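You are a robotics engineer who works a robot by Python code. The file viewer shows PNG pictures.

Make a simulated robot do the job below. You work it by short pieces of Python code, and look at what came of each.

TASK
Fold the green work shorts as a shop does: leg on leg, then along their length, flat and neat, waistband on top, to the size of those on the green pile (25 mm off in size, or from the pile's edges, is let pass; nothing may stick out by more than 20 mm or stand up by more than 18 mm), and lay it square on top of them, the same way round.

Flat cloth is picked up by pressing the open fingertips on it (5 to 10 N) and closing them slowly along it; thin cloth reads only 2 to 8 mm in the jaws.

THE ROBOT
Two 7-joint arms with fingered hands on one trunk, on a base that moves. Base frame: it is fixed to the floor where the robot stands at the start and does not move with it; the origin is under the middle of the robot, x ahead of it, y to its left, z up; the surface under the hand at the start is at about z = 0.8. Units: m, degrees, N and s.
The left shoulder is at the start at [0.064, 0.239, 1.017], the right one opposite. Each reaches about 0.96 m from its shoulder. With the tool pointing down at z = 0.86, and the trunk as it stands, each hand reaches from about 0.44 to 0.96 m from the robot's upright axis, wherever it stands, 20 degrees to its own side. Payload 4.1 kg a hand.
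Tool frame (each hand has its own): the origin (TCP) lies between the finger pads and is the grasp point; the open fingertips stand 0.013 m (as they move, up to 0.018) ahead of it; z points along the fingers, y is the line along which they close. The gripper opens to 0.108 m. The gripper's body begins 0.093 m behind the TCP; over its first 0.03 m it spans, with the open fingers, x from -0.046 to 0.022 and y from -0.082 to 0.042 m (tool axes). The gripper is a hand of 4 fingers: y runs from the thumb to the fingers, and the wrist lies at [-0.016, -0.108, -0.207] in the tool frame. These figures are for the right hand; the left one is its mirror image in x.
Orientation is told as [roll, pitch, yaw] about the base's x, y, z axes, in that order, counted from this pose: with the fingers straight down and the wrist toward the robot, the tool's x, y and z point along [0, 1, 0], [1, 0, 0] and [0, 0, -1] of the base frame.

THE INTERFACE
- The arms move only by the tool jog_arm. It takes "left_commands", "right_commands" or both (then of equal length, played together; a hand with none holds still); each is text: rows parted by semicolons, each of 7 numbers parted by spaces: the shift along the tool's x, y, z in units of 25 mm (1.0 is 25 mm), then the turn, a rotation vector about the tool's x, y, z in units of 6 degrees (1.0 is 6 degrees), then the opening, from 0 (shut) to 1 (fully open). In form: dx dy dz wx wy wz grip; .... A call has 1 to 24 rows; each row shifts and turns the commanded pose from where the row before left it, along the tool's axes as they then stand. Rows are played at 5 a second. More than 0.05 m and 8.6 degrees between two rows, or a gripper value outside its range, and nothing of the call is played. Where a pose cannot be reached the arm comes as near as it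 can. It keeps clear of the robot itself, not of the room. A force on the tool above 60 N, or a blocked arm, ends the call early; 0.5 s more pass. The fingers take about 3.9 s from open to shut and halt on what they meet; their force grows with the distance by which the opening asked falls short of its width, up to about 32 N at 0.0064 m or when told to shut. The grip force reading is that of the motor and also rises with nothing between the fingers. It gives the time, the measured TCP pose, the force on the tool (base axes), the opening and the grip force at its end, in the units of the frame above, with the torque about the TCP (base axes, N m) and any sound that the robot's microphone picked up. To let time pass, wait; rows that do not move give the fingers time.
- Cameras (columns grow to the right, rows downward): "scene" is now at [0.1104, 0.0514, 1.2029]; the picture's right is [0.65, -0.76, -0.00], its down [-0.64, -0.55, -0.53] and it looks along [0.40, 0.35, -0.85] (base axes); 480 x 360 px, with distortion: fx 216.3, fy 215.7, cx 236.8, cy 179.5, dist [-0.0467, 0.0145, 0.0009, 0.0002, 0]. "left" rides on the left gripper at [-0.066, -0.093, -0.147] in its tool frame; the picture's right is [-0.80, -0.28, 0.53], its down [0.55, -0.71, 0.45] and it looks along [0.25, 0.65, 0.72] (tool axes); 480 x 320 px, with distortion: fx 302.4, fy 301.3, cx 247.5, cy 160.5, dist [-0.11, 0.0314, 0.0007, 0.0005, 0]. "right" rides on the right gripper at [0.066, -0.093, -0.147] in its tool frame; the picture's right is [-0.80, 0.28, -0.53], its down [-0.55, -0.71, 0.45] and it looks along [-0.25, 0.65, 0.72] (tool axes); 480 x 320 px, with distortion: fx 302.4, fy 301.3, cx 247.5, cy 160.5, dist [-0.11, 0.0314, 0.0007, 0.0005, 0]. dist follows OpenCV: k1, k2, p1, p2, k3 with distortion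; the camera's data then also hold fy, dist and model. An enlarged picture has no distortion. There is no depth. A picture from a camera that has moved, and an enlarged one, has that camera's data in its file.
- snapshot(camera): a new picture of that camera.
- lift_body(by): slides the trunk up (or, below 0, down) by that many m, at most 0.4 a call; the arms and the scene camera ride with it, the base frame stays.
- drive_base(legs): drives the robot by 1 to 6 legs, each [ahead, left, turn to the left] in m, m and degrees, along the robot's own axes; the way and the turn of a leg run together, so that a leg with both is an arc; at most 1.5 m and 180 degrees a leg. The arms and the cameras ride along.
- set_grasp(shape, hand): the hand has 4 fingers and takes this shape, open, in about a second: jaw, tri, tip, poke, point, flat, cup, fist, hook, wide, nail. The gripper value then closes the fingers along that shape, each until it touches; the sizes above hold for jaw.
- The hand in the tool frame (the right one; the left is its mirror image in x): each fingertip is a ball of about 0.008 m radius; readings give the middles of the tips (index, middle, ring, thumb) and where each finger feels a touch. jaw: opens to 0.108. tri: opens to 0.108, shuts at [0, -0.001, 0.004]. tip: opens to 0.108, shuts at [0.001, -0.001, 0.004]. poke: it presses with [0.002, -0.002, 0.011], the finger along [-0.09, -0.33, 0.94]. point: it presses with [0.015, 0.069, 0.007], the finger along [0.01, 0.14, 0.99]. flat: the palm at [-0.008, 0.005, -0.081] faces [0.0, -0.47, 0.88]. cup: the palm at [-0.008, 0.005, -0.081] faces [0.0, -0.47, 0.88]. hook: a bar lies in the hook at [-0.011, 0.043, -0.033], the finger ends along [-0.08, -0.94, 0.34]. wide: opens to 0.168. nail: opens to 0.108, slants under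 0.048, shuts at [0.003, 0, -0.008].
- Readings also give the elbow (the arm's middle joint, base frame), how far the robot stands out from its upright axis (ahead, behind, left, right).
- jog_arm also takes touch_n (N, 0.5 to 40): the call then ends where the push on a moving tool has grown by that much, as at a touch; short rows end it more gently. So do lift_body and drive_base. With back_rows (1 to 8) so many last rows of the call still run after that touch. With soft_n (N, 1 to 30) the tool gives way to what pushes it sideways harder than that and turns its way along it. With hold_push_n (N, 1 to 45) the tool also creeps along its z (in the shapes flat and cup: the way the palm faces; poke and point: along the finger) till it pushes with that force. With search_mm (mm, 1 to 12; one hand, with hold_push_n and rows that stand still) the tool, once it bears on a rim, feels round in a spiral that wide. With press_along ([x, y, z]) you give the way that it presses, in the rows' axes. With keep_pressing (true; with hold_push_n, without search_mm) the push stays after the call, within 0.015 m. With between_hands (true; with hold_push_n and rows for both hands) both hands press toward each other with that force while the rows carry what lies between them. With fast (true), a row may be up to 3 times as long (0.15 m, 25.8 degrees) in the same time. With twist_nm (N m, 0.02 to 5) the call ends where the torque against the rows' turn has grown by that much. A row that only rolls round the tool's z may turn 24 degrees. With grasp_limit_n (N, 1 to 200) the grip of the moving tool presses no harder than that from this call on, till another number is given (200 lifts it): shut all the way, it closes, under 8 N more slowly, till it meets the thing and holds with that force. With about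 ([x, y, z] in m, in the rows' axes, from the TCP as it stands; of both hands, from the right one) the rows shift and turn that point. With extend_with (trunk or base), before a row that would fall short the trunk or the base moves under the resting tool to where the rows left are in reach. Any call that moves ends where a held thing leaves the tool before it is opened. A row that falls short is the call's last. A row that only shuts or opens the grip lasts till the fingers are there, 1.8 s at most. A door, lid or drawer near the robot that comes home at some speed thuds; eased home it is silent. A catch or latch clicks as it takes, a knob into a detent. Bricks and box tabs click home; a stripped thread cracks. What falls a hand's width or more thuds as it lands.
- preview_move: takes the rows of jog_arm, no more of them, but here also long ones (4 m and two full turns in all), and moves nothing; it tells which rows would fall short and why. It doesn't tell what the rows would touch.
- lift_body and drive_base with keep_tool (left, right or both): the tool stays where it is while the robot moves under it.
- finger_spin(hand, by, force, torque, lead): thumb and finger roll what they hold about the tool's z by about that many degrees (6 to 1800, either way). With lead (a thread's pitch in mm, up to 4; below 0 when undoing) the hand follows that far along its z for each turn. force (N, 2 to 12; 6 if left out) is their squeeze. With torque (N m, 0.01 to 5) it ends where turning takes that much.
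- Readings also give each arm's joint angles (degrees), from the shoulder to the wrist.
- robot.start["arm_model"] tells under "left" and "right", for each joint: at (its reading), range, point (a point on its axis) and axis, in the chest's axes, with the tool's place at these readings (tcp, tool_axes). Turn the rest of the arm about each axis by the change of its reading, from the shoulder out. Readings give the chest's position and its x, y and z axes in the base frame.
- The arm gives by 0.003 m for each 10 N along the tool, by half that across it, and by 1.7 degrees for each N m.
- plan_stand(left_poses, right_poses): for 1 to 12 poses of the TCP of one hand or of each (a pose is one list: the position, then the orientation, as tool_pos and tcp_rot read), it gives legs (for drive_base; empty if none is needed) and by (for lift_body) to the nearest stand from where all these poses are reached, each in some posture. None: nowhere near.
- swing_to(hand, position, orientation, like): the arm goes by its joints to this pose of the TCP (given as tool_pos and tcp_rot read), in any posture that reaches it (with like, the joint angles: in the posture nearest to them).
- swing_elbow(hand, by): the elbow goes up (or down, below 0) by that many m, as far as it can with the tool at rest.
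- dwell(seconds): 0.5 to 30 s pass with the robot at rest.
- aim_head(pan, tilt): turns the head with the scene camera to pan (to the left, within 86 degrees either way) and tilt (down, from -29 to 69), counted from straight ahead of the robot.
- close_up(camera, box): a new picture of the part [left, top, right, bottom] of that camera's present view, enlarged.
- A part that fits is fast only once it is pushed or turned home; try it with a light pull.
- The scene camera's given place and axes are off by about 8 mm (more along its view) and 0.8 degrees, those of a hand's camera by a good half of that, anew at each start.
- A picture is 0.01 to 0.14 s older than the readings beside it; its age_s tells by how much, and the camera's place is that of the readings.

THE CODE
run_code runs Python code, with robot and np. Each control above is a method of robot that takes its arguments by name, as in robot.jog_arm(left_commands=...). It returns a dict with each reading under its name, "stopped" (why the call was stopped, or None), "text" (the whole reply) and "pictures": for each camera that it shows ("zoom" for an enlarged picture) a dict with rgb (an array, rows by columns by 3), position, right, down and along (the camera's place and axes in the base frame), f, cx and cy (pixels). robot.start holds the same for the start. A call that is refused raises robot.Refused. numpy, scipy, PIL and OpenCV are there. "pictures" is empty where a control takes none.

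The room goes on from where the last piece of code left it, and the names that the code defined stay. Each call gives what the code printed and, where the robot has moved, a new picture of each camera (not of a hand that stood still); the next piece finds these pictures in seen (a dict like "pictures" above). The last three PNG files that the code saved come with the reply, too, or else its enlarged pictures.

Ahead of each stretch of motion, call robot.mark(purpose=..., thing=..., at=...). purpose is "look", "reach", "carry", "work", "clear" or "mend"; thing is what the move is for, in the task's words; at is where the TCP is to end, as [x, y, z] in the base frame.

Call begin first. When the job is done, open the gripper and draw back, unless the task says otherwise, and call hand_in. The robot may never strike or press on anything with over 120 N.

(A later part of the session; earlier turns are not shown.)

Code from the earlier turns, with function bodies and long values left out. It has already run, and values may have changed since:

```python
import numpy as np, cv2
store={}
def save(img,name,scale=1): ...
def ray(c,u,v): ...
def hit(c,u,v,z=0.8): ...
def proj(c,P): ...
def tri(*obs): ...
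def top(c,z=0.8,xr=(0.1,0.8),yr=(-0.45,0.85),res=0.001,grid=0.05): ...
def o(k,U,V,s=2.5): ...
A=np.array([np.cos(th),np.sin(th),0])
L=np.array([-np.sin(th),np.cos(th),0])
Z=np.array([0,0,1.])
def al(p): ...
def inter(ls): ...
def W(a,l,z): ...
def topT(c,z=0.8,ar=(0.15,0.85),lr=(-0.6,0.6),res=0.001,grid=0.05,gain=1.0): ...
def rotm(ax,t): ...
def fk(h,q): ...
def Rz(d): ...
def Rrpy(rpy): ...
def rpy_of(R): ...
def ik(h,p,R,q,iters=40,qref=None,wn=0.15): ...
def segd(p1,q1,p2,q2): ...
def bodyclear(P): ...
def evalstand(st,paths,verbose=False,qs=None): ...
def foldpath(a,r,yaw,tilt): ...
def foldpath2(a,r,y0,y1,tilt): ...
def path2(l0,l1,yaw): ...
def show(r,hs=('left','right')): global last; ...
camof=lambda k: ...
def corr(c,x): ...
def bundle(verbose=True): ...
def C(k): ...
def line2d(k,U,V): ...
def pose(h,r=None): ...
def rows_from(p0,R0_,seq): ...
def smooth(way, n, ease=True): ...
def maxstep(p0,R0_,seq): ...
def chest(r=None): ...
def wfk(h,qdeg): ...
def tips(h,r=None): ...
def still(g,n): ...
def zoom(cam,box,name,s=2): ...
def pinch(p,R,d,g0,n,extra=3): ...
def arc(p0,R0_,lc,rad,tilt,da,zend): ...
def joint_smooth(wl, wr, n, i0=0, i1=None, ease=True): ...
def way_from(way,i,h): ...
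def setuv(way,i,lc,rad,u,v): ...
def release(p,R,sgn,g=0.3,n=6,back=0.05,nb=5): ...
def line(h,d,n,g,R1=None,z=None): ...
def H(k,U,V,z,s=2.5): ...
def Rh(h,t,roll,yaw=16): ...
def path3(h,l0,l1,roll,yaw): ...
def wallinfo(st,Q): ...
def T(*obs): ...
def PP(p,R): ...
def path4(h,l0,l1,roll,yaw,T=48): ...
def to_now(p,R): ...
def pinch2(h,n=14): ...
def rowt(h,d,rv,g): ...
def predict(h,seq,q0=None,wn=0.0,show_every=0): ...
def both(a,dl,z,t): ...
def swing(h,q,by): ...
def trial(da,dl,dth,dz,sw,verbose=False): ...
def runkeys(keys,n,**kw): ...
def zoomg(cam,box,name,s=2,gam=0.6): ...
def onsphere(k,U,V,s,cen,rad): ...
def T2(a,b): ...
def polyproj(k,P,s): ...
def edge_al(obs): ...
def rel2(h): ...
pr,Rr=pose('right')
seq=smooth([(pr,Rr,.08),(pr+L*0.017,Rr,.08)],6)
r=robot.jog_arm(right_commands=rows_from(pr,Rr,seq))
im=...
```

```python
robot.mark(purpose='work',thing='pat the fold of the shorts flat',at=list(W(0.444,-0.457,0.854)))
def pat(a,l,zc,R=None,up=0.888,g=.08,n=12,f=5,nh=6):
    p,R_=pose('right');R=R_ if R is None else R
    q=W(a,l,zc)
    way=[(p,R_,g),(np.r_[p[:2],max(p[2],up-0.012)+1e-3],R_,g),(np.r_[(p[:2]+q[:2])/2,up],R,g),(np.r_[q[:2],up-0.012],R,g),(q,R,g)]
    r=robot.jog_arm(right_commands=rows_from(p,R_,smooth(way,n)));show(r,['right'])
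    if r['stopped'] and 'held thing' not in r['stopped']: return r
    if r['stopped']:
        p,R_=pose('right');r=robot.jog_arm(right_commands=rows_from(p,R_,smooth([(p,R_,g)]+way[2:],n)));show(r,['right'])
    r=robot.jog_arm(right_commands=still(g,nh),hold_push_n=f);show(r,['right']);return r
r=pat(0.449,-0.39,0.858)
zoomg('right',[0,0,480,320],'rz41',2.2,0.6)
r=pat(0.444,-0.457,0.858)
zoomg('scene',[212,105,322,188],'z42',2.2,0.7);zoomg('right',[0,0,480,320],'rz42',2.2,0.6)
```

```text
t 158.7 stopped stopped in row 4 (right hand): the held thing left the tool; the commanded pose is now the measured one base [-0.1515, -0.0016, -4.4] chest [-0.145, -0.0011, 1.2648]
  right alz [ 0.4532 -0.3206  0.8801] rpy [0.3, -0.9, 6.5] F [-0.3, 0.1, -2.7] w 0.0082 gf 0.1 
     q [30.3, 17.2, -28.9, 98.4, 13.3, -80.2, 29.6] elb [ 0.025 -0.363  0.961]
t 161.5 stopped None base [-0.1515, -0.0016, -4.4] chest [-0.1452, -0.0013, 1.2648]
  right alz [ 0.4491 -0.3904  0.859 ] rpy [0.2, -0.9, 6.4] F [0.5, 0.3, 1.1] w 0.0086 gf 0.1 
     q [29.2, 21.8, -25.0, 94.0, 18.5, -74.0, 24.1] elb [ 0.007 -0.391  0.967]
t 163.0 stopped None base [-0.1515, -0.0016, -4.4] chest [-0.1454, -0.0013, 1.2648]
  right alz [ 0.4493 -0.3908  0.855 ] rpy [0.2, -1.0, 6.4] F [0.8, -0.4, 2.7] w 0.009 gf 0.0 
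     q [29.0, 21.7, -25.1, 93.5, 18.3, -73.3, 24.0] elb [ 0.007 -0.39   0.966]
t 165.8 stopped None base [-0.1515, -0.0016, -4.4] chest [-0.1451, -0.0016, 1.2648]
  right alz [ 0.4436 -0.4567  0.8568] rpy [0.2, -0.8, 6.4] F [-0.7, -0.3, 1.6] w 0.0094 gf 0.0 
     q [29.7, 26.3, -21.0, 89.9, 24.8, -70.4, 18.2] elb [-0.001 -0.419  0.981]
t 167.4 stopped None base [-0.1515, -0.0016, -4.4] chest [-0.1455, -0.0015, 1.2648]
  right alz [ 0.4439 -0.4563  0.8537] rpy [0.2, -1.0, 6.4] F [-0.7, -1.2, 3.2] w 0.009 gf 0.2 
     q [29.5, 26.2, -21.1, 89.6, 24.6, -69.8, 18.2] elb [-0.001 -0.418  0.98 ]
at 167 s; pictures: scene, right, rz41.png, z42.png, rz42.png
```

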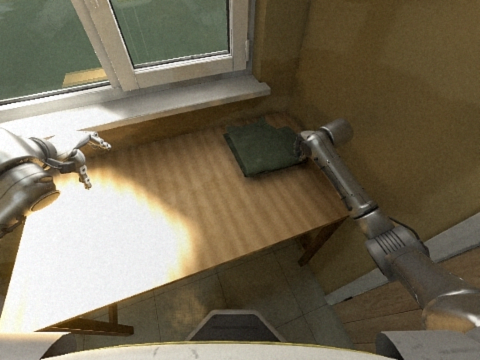

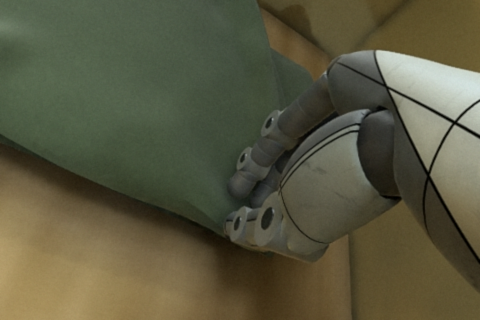

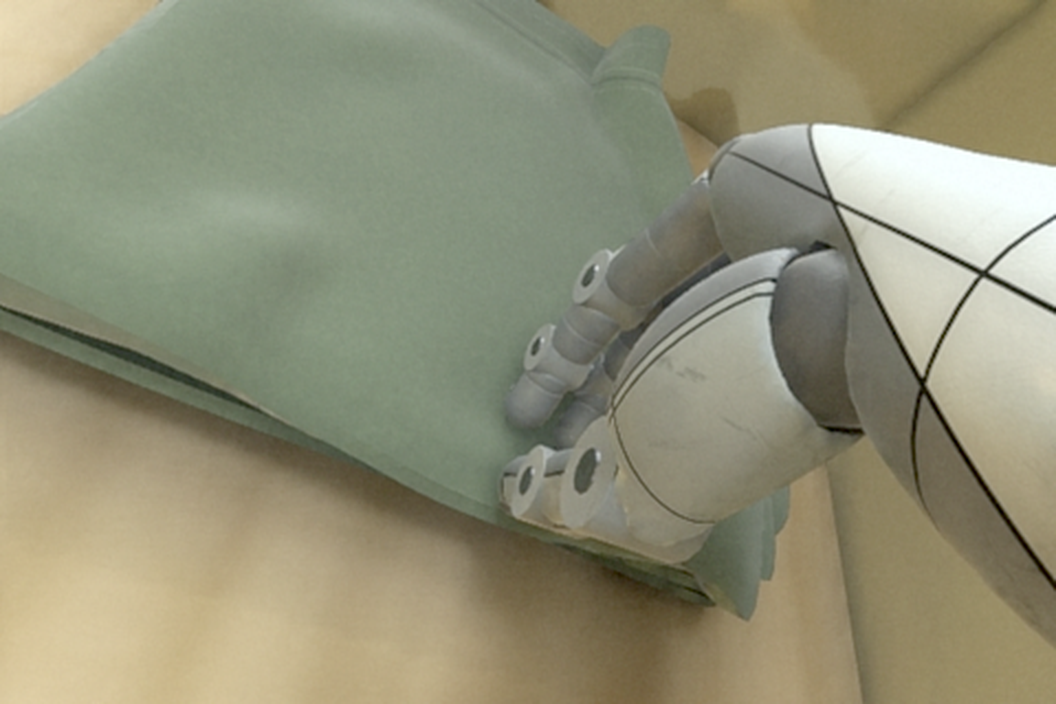

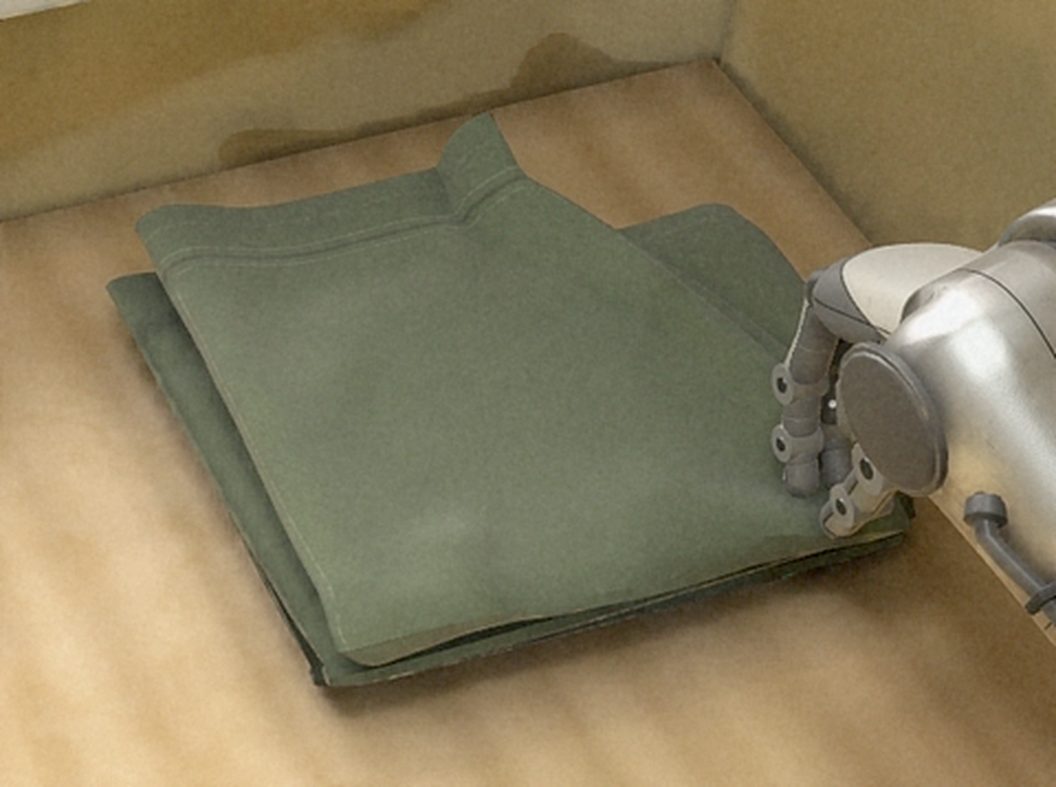

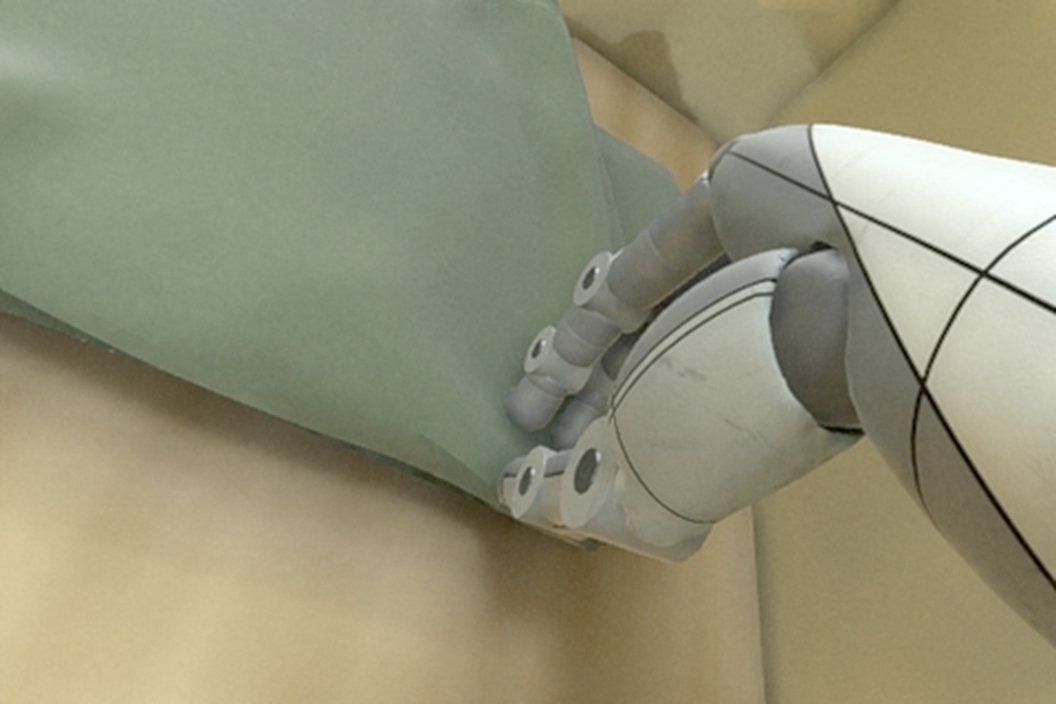

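```python
robot.mark(purpose='reach',thing='the raised waistband corner of the shorts',at=list(W(0.68,-0.405,0.852)))
pr,Rr=pose('right')
r=robot.jog_arm(right_commands=rows_from(pr,Rr,smooth([(pr,Rr,.08),(pr+Z*0.035,Rr,.08),(W(0.46,-0.40,0.915),Rr,.08)],8)));show(r,['right'])
bx,by_,bh=last['robot x, y, heading'];d=Rz(-bh)@(A*0.14)
r=robot.drive_base(legs=[[float(d[0]),float(d[1]),0]]);show(r)
pr,Rr=pose('right')
RW=Rh('right',2,0,10)
seq=smooth([(pr,Rr,.08),(W(0.66,-0.37,0.905),RW,.08),(W(0.675,-0.368,0.878),RW,.08)],8)
_=predict('right',seq+[(W(0.68,-0.405,0.85),RW,.08)],show_every=4)
pv=robot.preview_move(right_commands=rows_from(pr,Rr,seq+[(W(0.68,-0.405,0.85),RW,.08)]))['text'];print(pv)
zoomg('scene',[215,105,345,205],'z43',2.2,0.7);zoomg('right',[0,0,480,320],'rz43',2.2,0.6)
```

```text
t 169.4 stopped None base [-0.1515, -0.0016, -4.4] chest [-0.1449, -0.0012, 1.2648]
  right alz [ 0.4599 -0.3996  0.9139] rpy [0.1, -0.9, 6.4] F [-0.5, -0.9, -1.1] w 0.0086 gf 0.0 
     q [33.7, 23.4, -22.9, 96.3, 21.9, -80.1, 24.0] elb [ 0.03  -0.405  0.989]
t 171.4 stopped None base [-0.012, 0.0386, -4.5] chest [-0.0089, 0.0386, 1.2648]
  left alz [0.6112 0.2017 1.0383] rpy [0.7, -10.3, -5.1] F [0.8, 0.2, 1.1] w 0.1053 gf 0.0 
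     q [5.2, 58.9, -6.9, 142.4, 32.7, -82.0, 46.8] elb [0.316 0.523 1.068]
  right alz [ 0.6017 -0.3987  0.9138] rpy [0.2, -0.9, 6.4] F [1.1, 0.5, -0.3] w 0.0086 gf 0.1 
     q [33.6, 23.4, -22.9, 96.3, 21.9, -80.0, 23.9] elb [ 0.172 -0.404  0.989]
right [ 0.648 -0.374  0.909] [ 39.  20. -26.  87.  22. -75.  23.] 0.000 elb [ 0.21 -0.39  1.  ] fore [ 0.52 -0.31  1.1 ] cap [ 0.54 -0.43  1.13]
right [ 0.675 -0.368  0.878] [ 41.  17. -27.  78.  22. -68.  21.] 0.000 elb [ 0.23 -0.37  1.01] fore [ 0.55 -0.31  1.07] cap [ 0.57 -0.43  1.09]
right [ 0.68  -0.405  0.85 ] [ 42.  19. -27.  70.  25. -62.  17.] 0.000 elb [ 0.23 -0.38  1.01] fore [ 0.56 -0.35  1.04] cap [ 0.57 -0.46  1.06]
every row is in reach
right fingertips at the last pose, as now bent (base frame): [[0.776, -0.191, 0.846], [0.779, -0.21, 0.846], [0.782, -0.226, 0.85], [0.753, -0.204, 0.846]]
at 171 s; pictures: scene, right, left, z43.png, rz43.png
```

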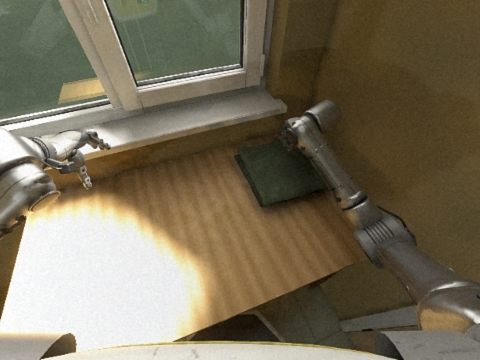

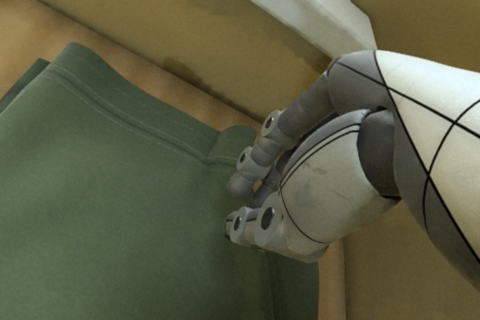

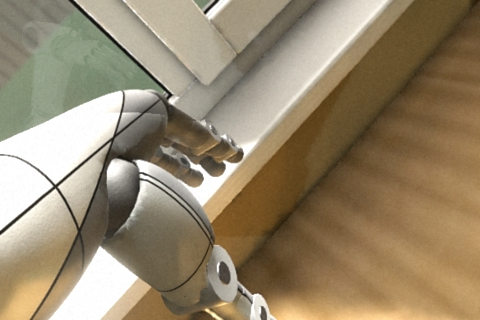

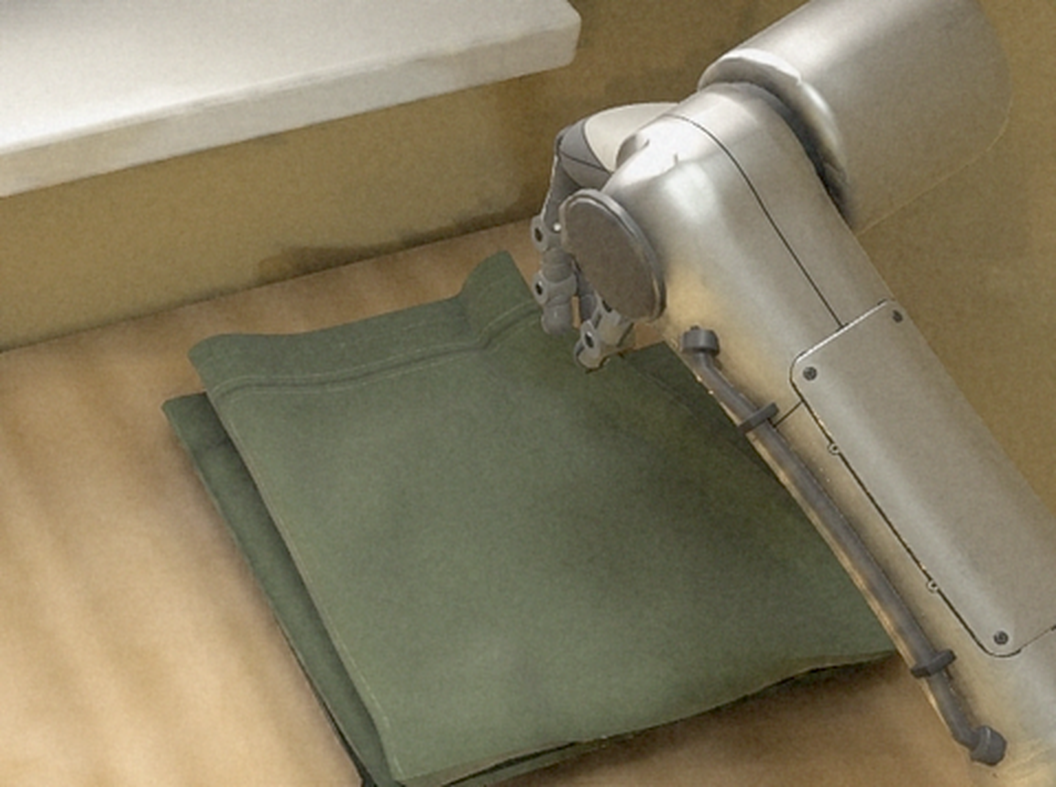

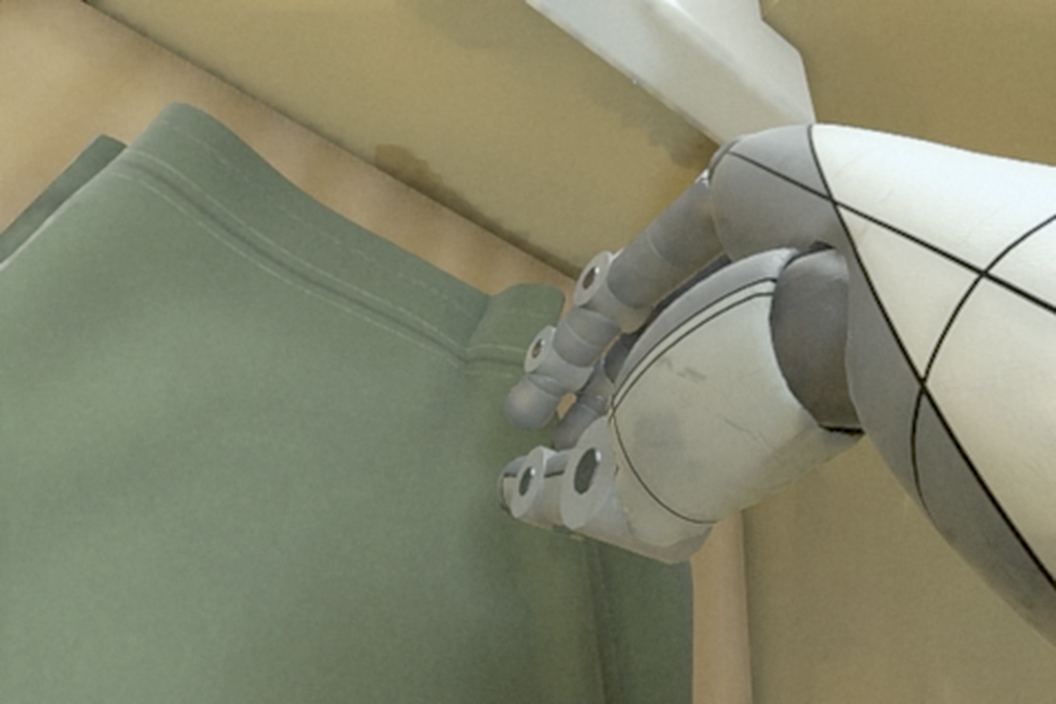

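```python
print('corner',T(('rz43',558,289,2.2),('z43',506,250,2.2),('z42',491,112,2.2)))
print('valley far',T(('rz43',492,297,2.2),('z43',460,295,2.2),('z42',438,168,2.2)),'valley line',T(('rz43',466,361,2.2),('z43',483,346,2.2),('z42',463,222,2.2)))
print('centre loop',T(('rz43',178,103,2.2),('z43',203,340,2.2),('z42',150,211,2.2)),'band at fold',T(('rz43',120,160,2.2),('z43',210,393,2.2),('z42',163,270,2.2)))
print('pile FL',T(('rz43',103,135,2.2),('z43',163,402,2.2),('z42',108,282,2.2)))
pr,Rr=pose('right')
seq=smooth([(pr,Rr,.08),(W(0.655,-0.385,0.905),RW,.08),(W(0.673,-0.38,0.882),RW,.08),(W(0.675,-0.395,0.863),RW,.08),(W(0.675,-0.402,0.855),RW,.08)],14)
robot.mark(purpose='work',thing='press the raised waistband corner of the shorts flat',at=list(W(0.675,-0.402,0.85)))
r=robot.jog_arm(right_commands=rows_from(pr,Rr,seq));show(r,['right'])
r=robot.jog_arm(right_commands=still(.08,12),hold_push_n=6);show(r,['right']);print([al(t).round(4) for t in tips('right')])
zoomg('right',[100,40,400,300],'rz44',2.2,0.6);zoomg('scene',[230,115,310,175],'z44',2.2,0.7)
```

```text
corner (array([ 0.6839, -0.4057,  0.8912]), array([0.0037, 0.0005, 0.0036]))
valley far (array([ 0.6995, -0.3912,  0.8519]), array([0.0032, 0.0013, 0.002 ])) valley line (array([ 0.6696, -0.3917,  0.8406]), array([0.0027, 0.0012, 0.0016]))
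centre loop (array([ 0.7093, -0.2475,  0.8585]), array([0.0022, 0.0008, 0.0014])) band at fold (array([ 0.6816, -0.2422,  0.8467]), array([0.002 , 0.0009, 0.0025]))
pile FL (array([ 0.7054, -0.2234,  0.8256]), array([0.0027, 0.0013, 0.0014]))
t 174.6 stopped None base [-0.0121, 0.0386, -4.5] chest [-0.0085, 0.0388, 1.2648]
  right alz [ 0.675  -0.4015  0.8546] rpy [0.4, -2.0, 10.1] F [-1.0, 2.0, -0.4] w 0.0086 gf 0.1 
     q [40.4, 19.1, -26.0, 73.6, 24.2, -63.5, 17.2] elb [ 0.219 -0.381  1.009]
t 177.4 stopped None base [-0.0121, 0.0386, -4.5] chest [-0.0096, 0.039, 1.2648]
  right alz [ 0.6755 -0.4014  0.8508] rpy [0.3, -2.1, 10.1] F [-3.5, 1.0, 6.0] w 0.009 gf 0.2 
     q [40.4, 18.8, -26.2, 72.8, 24.0, -62.7, 17.1] elb [ 0.219 -0.379  1.008]
[array([ 0.6885, -0.3947,  0.847 ]), array([ 0.6864, -0.4114,  0.8476]), array([ 0.6842, -0.4295,  0.8516]), array([ 0.6632, -0.4005,  0.8474])]
at 177 s; pictures: scene, right, rz44.png, z44.png
```

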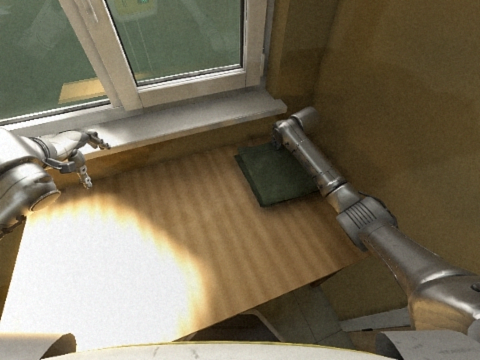

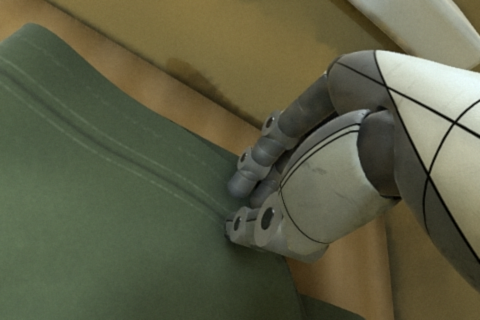

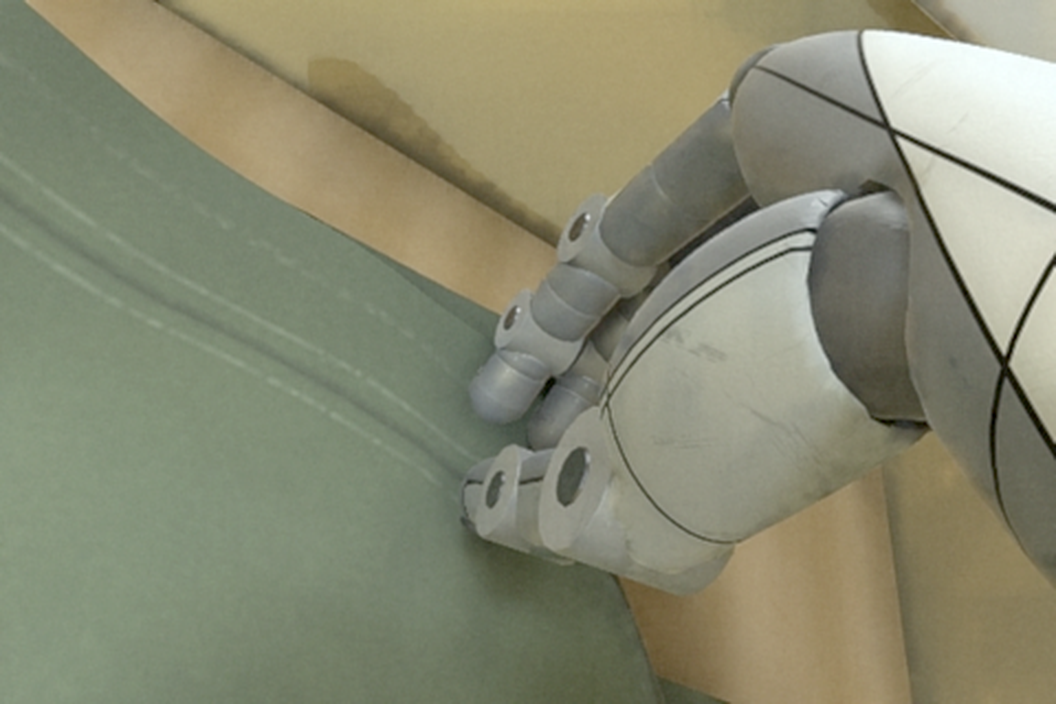

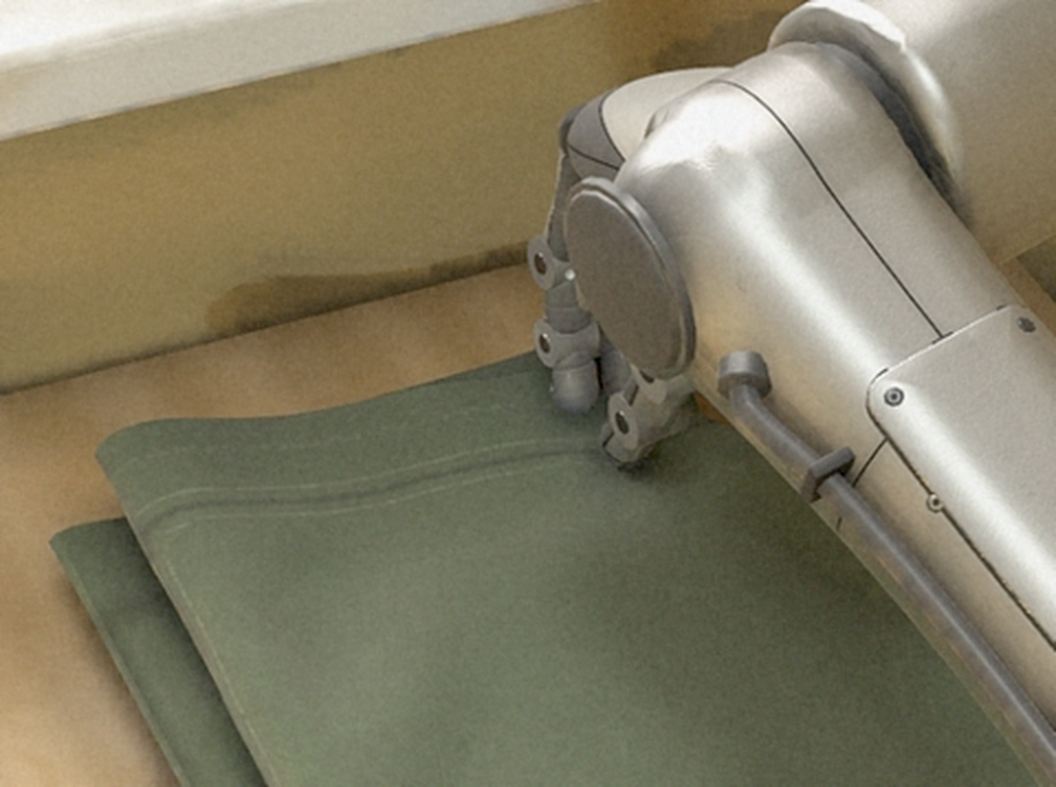

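```python
pr,Rr=pose('right')
seq=smooth([(pr,Rr,.08),(pr+Z*0.02,Rr,.08),(W(0.655,-0.40,0.895),Rr,.08),(W(0.615,-0.385,0.905),Rr,.08)],9)
r=robot.jog_arm(right_commands=rows_from(pr,Rr,seq));show(r,['right'])
zoomg('right',[100,40,400,300],'rz45',2.2,0.6);zoomg('scene',[230,115,310,175],'z45',2.2,0.7)
```

```text
t 179.6 stopped None base [-0.012, 0.0386, -4.5] chest [-0.0089, 0.0386, 1.2648]
  right alz [ 0.6148 -0.3856  0.9024] rpy [0.4, -2.1, 10.0] F [0.3, -0.8, -0.7] w 0.0086 gf 0.1 
     q [33.9, 22.3, -23.9, 93.9, 22.8, -76.2, 21.1] elb [ 0.176 -0.398  0.987]
at 180 s; pictures: scene, right, rz45.png, z45.png
```

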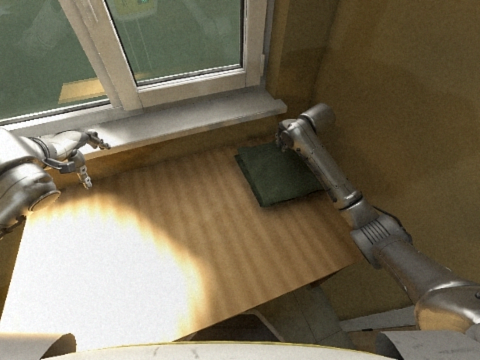

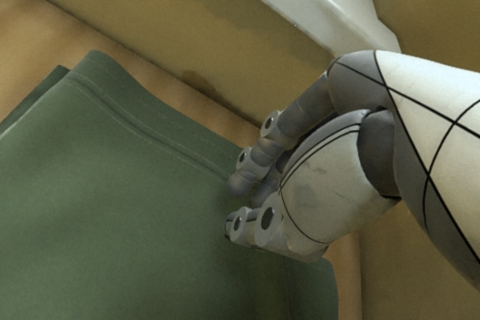

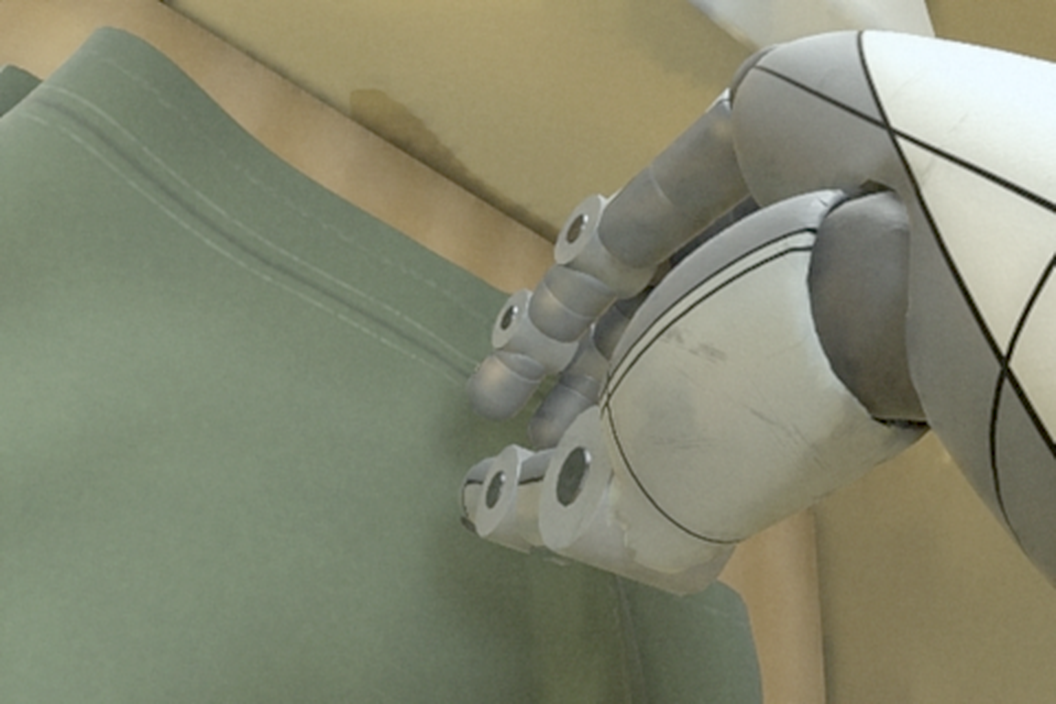

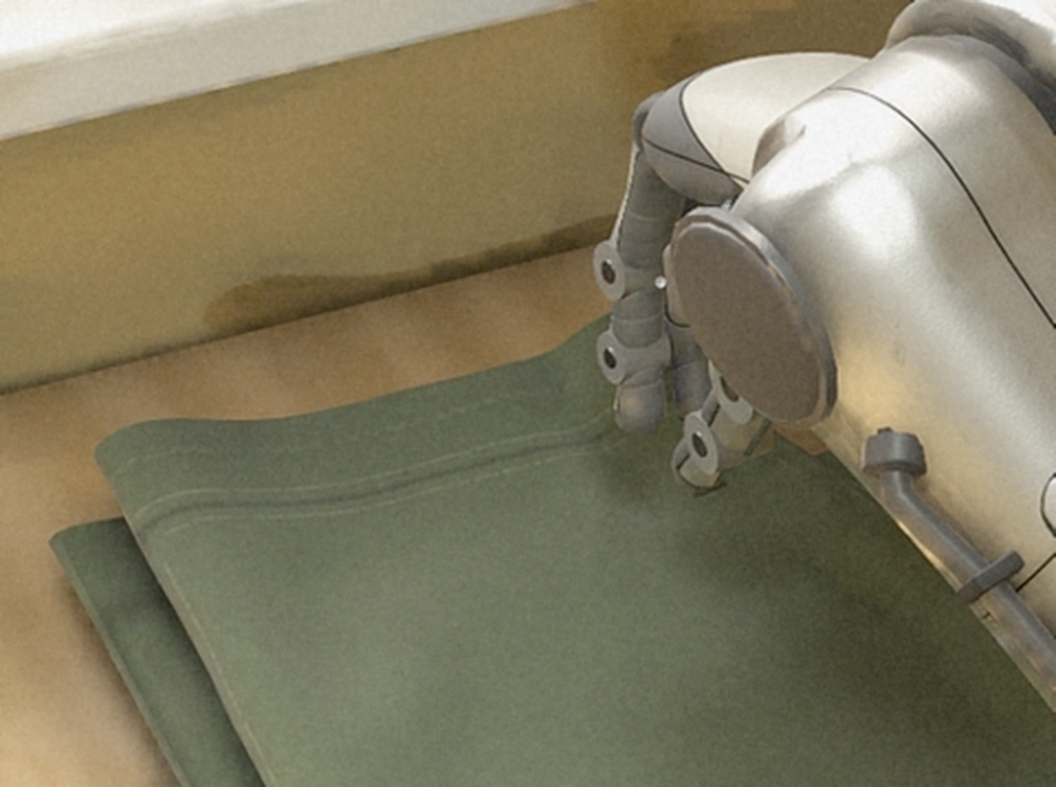

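```python
s=robot.snapshot(camera='scene')
zoom('scene',[215,105,345,215],'z100')
```

```text
at 180 s; pictures: z100.png
```

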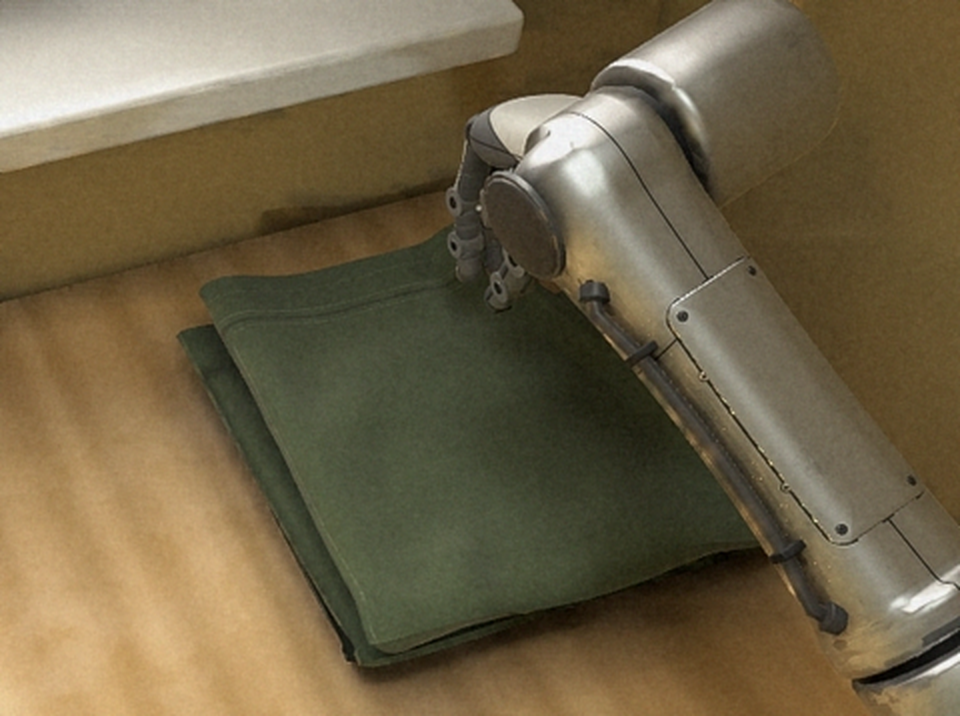

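```python
for cam,n in (('right','r100'),('left','l100')):
    p=robot.snapshot(camera=cam)['pictures'][cam];store[n]=p
    save((255*(p['rgb']/255.)**0.6).astype(np.uint8),n+'.png',2)
    print(cam,al(np.array(p['position'])))
```

```text
right [ 0.5248 -0.3122  1.0468]
left [0.4773 0.1797 1.1659]
at 180 s; pictures: r100.png, l100.png
```

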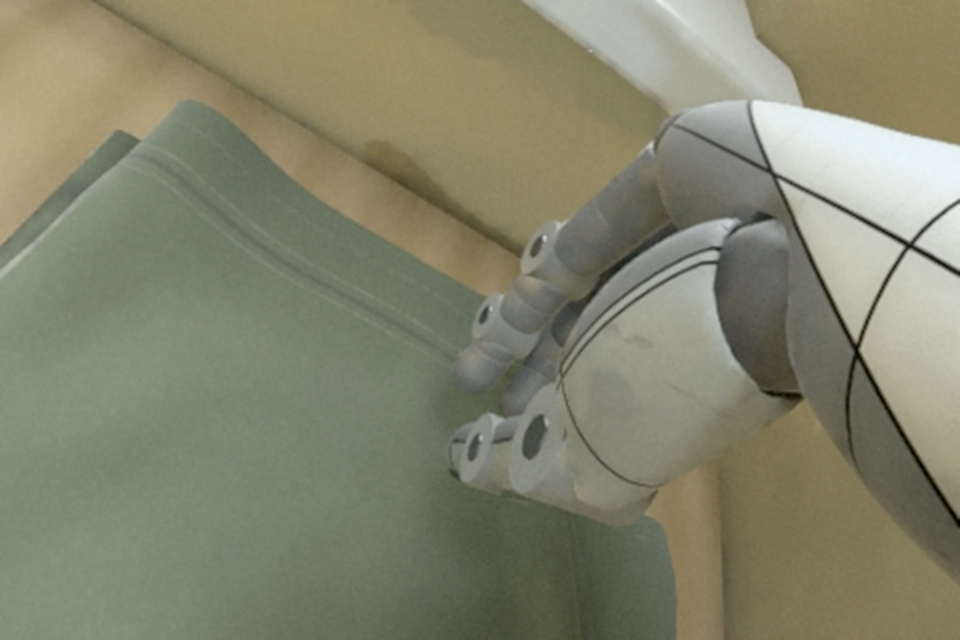

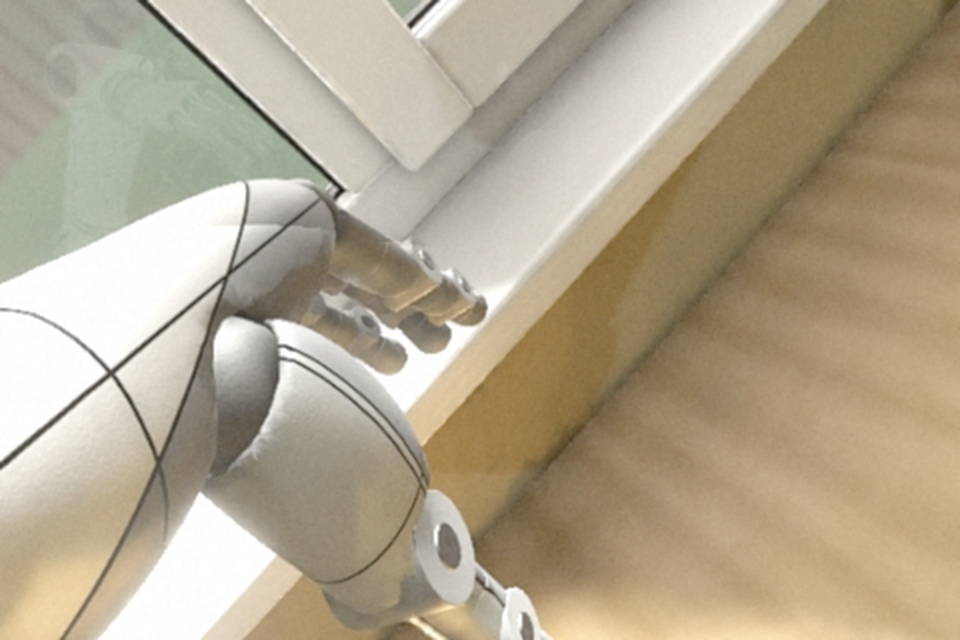

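```python
print('left waist corner',T(('z100',203,286,2),('r100',186,100,2)))
print('left stitch',T(('z100',218,322,2),('r100',141,152,2)))
print('pile corner',T(('z100',179,333,2),('r100',117,130,2)))
zoomg('right',[0,20,160,130],'r101',2)
zoomg('scene',[230,130,290,175],'z101',2)
```

```text
left waist corner (array([ 0.7144, -0.2437,  0.8524]), array([0.0021, 0.0021]))
left stitch (array([ 0.6856, -0.2429,  0.8461]), array([0.0009, 0.0009]))
pile corner (array([ 0.7038, -0.223 ,  0.8276]), array([0.0022, 0.0022]))
at 180 s; pictures: r101.png, z101.png
```

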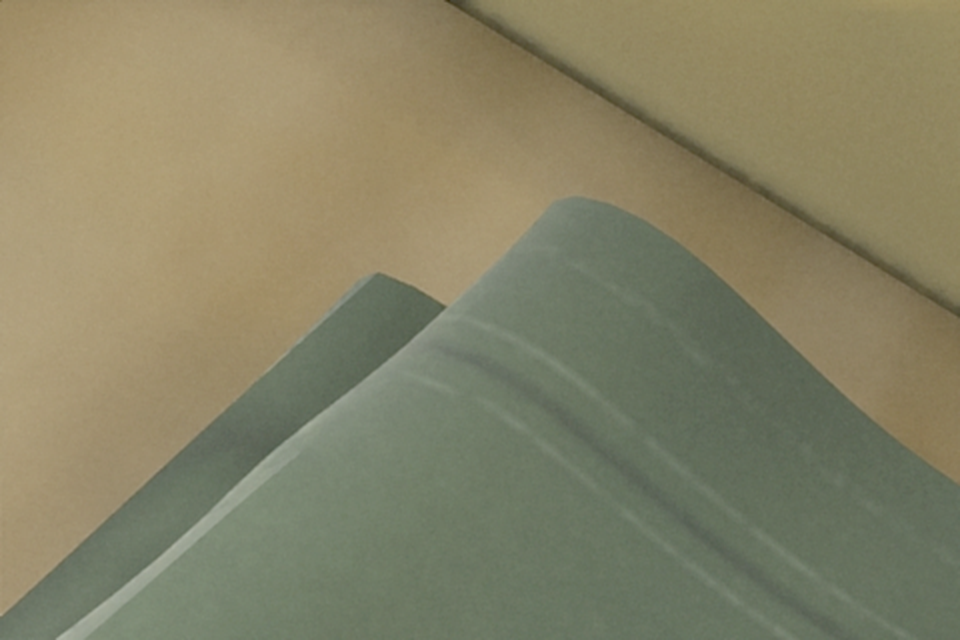

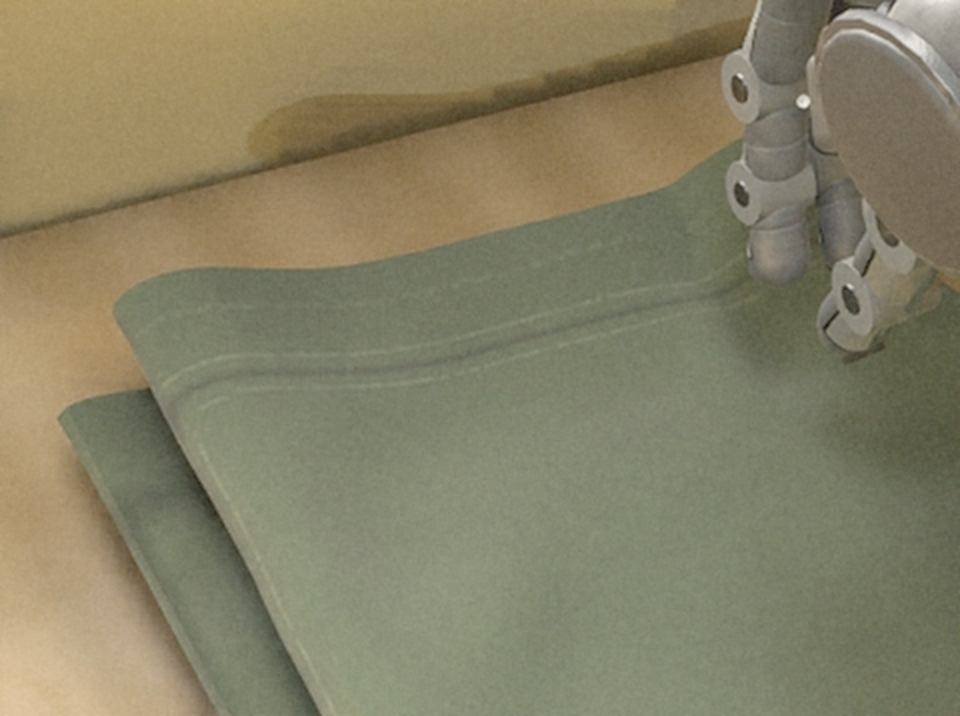

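```python
for k,v in store.items():
    try:
        c=C(k);p=np.array(c['position']);uv=proj(c,np.array([W(0.57,-0.38,0.83),W(0.63,-0.53,0.83)]))
        h,w=v['rgb'].shape[:2]
        ins=[(0<u<w and 0<vv<h) for u,vv in uv]
        if any(ins): print(k,al(p).round(2),round(v['f']),uv.round(0).tolist())
    except Exception as e: print(k,'err',e)
```

```text
r0 [ 0.48 -0.03  1.16] 302 [[334.0, 281.0], [390.0, 258.0]]
s1 [ 0.11 -0.06  1.22] 216 [[259.0, 100.0], [288.0, 78.0]]
zp1 [ 0.11 -0.06  1.22] 635 [[237.0, 137.0], [323.0, 69.0]]
r1 [ 0.48 -0.03  1.16] 302 [[334.0, 281.0], [389.0, 258.0]]
s3 [0.07 0.24 1.36] 216 [[374.0, 128.0], [399.0, 113.0]]
r3 [0.39 0.11 1.3 ] 302 [[296.0, 187.0], [331.0, 165.0]]
zp3 [0.07 0.24 1.36] 758 [[232.0, 162.0], [324.0, 109.0]]
s7 [0.07 0.24 1.36] 216 [[374.0, 128.0], [398.0, 114.0]]
z8 [0.07 0.24 1.36] 365 [[470.0, 92.0], [514.0, 66.0]]
z9 [0.07 0.24 1.36] 403 [[426.0, 101.0], [475.0, 73.0]]
z10 [0.07 0.24 1.36] 426 [[416.0, 87.0], [468.0, 57.0]]
z11 [0.07 0.24 1.36] 426 [[416.0, 87.0], [468.0, 56.0]]
z13 [0.07 0.24 1.36] 426 [[416.0, 87.0], [468.0, 57.0]]
z14 [0.07 0.24 1.36] 426 [[416.0, 87.0], [468.0, 57.0]]
l14 [0.51 0.02 0.98] 302 [[196.0, 7.0], [159.0, -5.0]]
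z15 [0.07 0.24 1.36] 426 [[416.0, 88.0], [468.0, 58.0]]
s18 [-0.06 -0.    1.5 ] 216 [[291.0, 148.0], [317.0, 134.0]]
r18 [ 0.34 -0.01  1.18] 302 [[355.0, 279.0], [409.0, 282.0]]
z18 [-0.06 -0.    1.5 ] 611 [[471.0, 65.0], [545.0, 27.0]]
rz18 [ 0.34 -0.01  1.18] 741 [[170.0, 203.0], [315.0, 215.0]]
z20 [-0.06 -0.    1.5 ] 611 [[471.0, 65.0], [544.0, 27.0]]
z23 [-0.06 -0.    1.5 ] 611 [[471.0, 65.0], [544.0, 27.0]]
z24 [-0.06 -0.    1.5 ] 611 [[471.0, 65.0], [545.0, 27.0]]
rz24 [0.36 0.01 1.04] 353 [[470.0, 269.0], [532.0, 274.0]]
z25 [-0.06 -0.    1.5 ] 544 [[421.0, 148.0], [486.0, 115.0]]
z27 [-0.02 -0.02  1.47] 506 [[328.0, 156.0], [384.0, 117.0]]
z28 [-0.02 -0.02  1.47] 632 [[229.0, 223.0], [299.0, 175.0]]
z28b [-0.02 -0.02  1.47] 1691 [[356.0, 350.0], [544.0, 220.0]]
z29b [-0.02 -0.02  1.47] 1465 [[306.0, 304.0], [469.0, 191.0]]
z29c [-0.02 -0.02  1.47] 2248 [[447.0, 316.0], [698.0, 143.0]]
z30 [-0.02 -0.02  1.47] 1122 [[274.0, 233.0], [399.0, 147.0]]
z31 [-0.02 -0.02  1.47] 1121 [[290.0, 259.0], [415.0, 173.0]]
z32 [-0.02 -0.02  1.47] 1017 [[261.0, 212.0], [374.0, 134.0]]
z33 [-0.02 -0.02  1.47] 920 [[237.0, 170.0], [339.0, 99.0]]
lz33 [ 0.3  -0.33  0.91] 343 [[352.0, 142.0], [492.0, 38.0]]
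rz33 [ 0.31 -0.4   0.91] 341 [[165.0, 135.0], [310.0, 199.0]]
z34 [-0.02 -0.02  1.47] 920 [[237.0, 170.0], [339.0, 100.0]]
z34b [-0.02 -0.02  1.47] 1999 [[115.0, 303.0], [337.0, 150.0]]
lz34 [ 0.28 -0.33  0.89] 330 [[320.0, 118.0], [450.0, 26.0]]
rz34 [ 0.29 -0.4   0.88] 285 [[156.0, 140.0], [268.0, 198.0]]
z35 [-0.02 -0.02  1.47] 920 [[237.0, 170.0], [339.0, 100.0]]
z36 [-0.02 -0.02  1.47] 920 [[237.0, 171.0], [339.0, 100.0]]
lz36 [ 0.25 -0.33  1.  ] 343 [[333.0, 145.0], [439.0, 52.0]]
rz36 [ 0.25 -0.39  1.  ] 341 [[174.0, 139.0], [297.0, 182.0]]
z37 [-0.02 -0.01  1.47] 920 [[239.0, 171.0], [341.0, 101.0]]
rz37 [ 0.37 -0.18  1.  ] 353 [[357.0, 119.0], [449.0, 133.0]]
z38 [-0.02 -0.01  1.47] 920 [[239.0, 171.0], [341.0, 101.0]]
rz38 [ 0.37 -0.29  1.  ] 276 [[268.0, 118.0], [365.0, 140.0]]
rz38b [ 0.37 -0.29  1.  ] 453 [[170.0, -7.0], [330.0, 29.0]]
z38b [-0.02 -0.01  1.47] 1350 [[363.0, 121.0], [512.0, 19.0]]
z39 [-0.02 -0.02  1.47] 920 [[239.0, 171.0], [341.0, 101.0]]
rz39 [ 0.37 -0.26  1.  ] 276 [[287.0, 128.0], [378.0, 147.0]]
z40 [-0.02 -0.01  1.47] 920 [[239.0, 171.0], [341.0, 101.0]]
rz40 [ 0.37 -0.24  1.  ] 276 [[300.0, 136.0], [386.0, 153.0]]
rz41 [ 0.36 -0.32  1.  ] 276 [[242.0, 99.0], [348.0, 127.0]]
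z42 [-0.02 -0.02  1.47] 920 [[239.0, 171.0], [341.0, 101.0]]
rz42 [ 0.36 -0.38  1.  ] 276 [[182.0, 58.0], [310.0, 98.0]]
z43 [ 0.12 -0.01  1.47] 761 [[248.0, 225.0], [336.0, 156.0]]
rz43 [ 0.52 -0.32  1.06] 276 [[165.0, 269.0], [312.0, 251.0]]
z44 [ 0.12 -0.01  1.47] 1275 [[316.0, 314.0], [463.0, 199.0]]
rz45 [ 0.52 -0.32  1.04] 354 [[146.0, 313.0], [341.0, 295.0]]
z45 [ 0.12 -0.01  1.47] 1275 [[316.0, 314.0], [462.0, 198.0]]
z100 [ 0.12 -0.01  1.47] 692 [[248.0, 205.0], [327.0, 142.0]]
r100 [ 0.52 -0.32  1.04] 302 [[172.0, 297.0], [334.0, 282.0]]
z101 [ 0.12 -0.01  1.47] 1707 [[422.0, 299.0], [619.0, 144.0]]
at 180 s; pictures: none, as the robot has not moved
```

```python
ims=[topT(C(k),z=z,ar=(0.38,0.76),lr=(-0.60,-0.18),res=0.0007,gain=1.6) for k,z in (('z29b',0.828),('rz18',0.828),('z100',0.845),('z43',0.845))]
save(np.vstack([np.hstack(ims[:2]),np.hstack(ims[2:])]),'top100.png',1)
save((255*(store['z28b']['rgb']/255.)**0.6).astype(np.uint8),'old1.png',2)
save((255*(store['rz18']['rgb']/255.)**0.6).astype(np.uint8),'old2.png',2)
```

```text
at 180 s; pictures: top100.png, old1.png, old2.png
```

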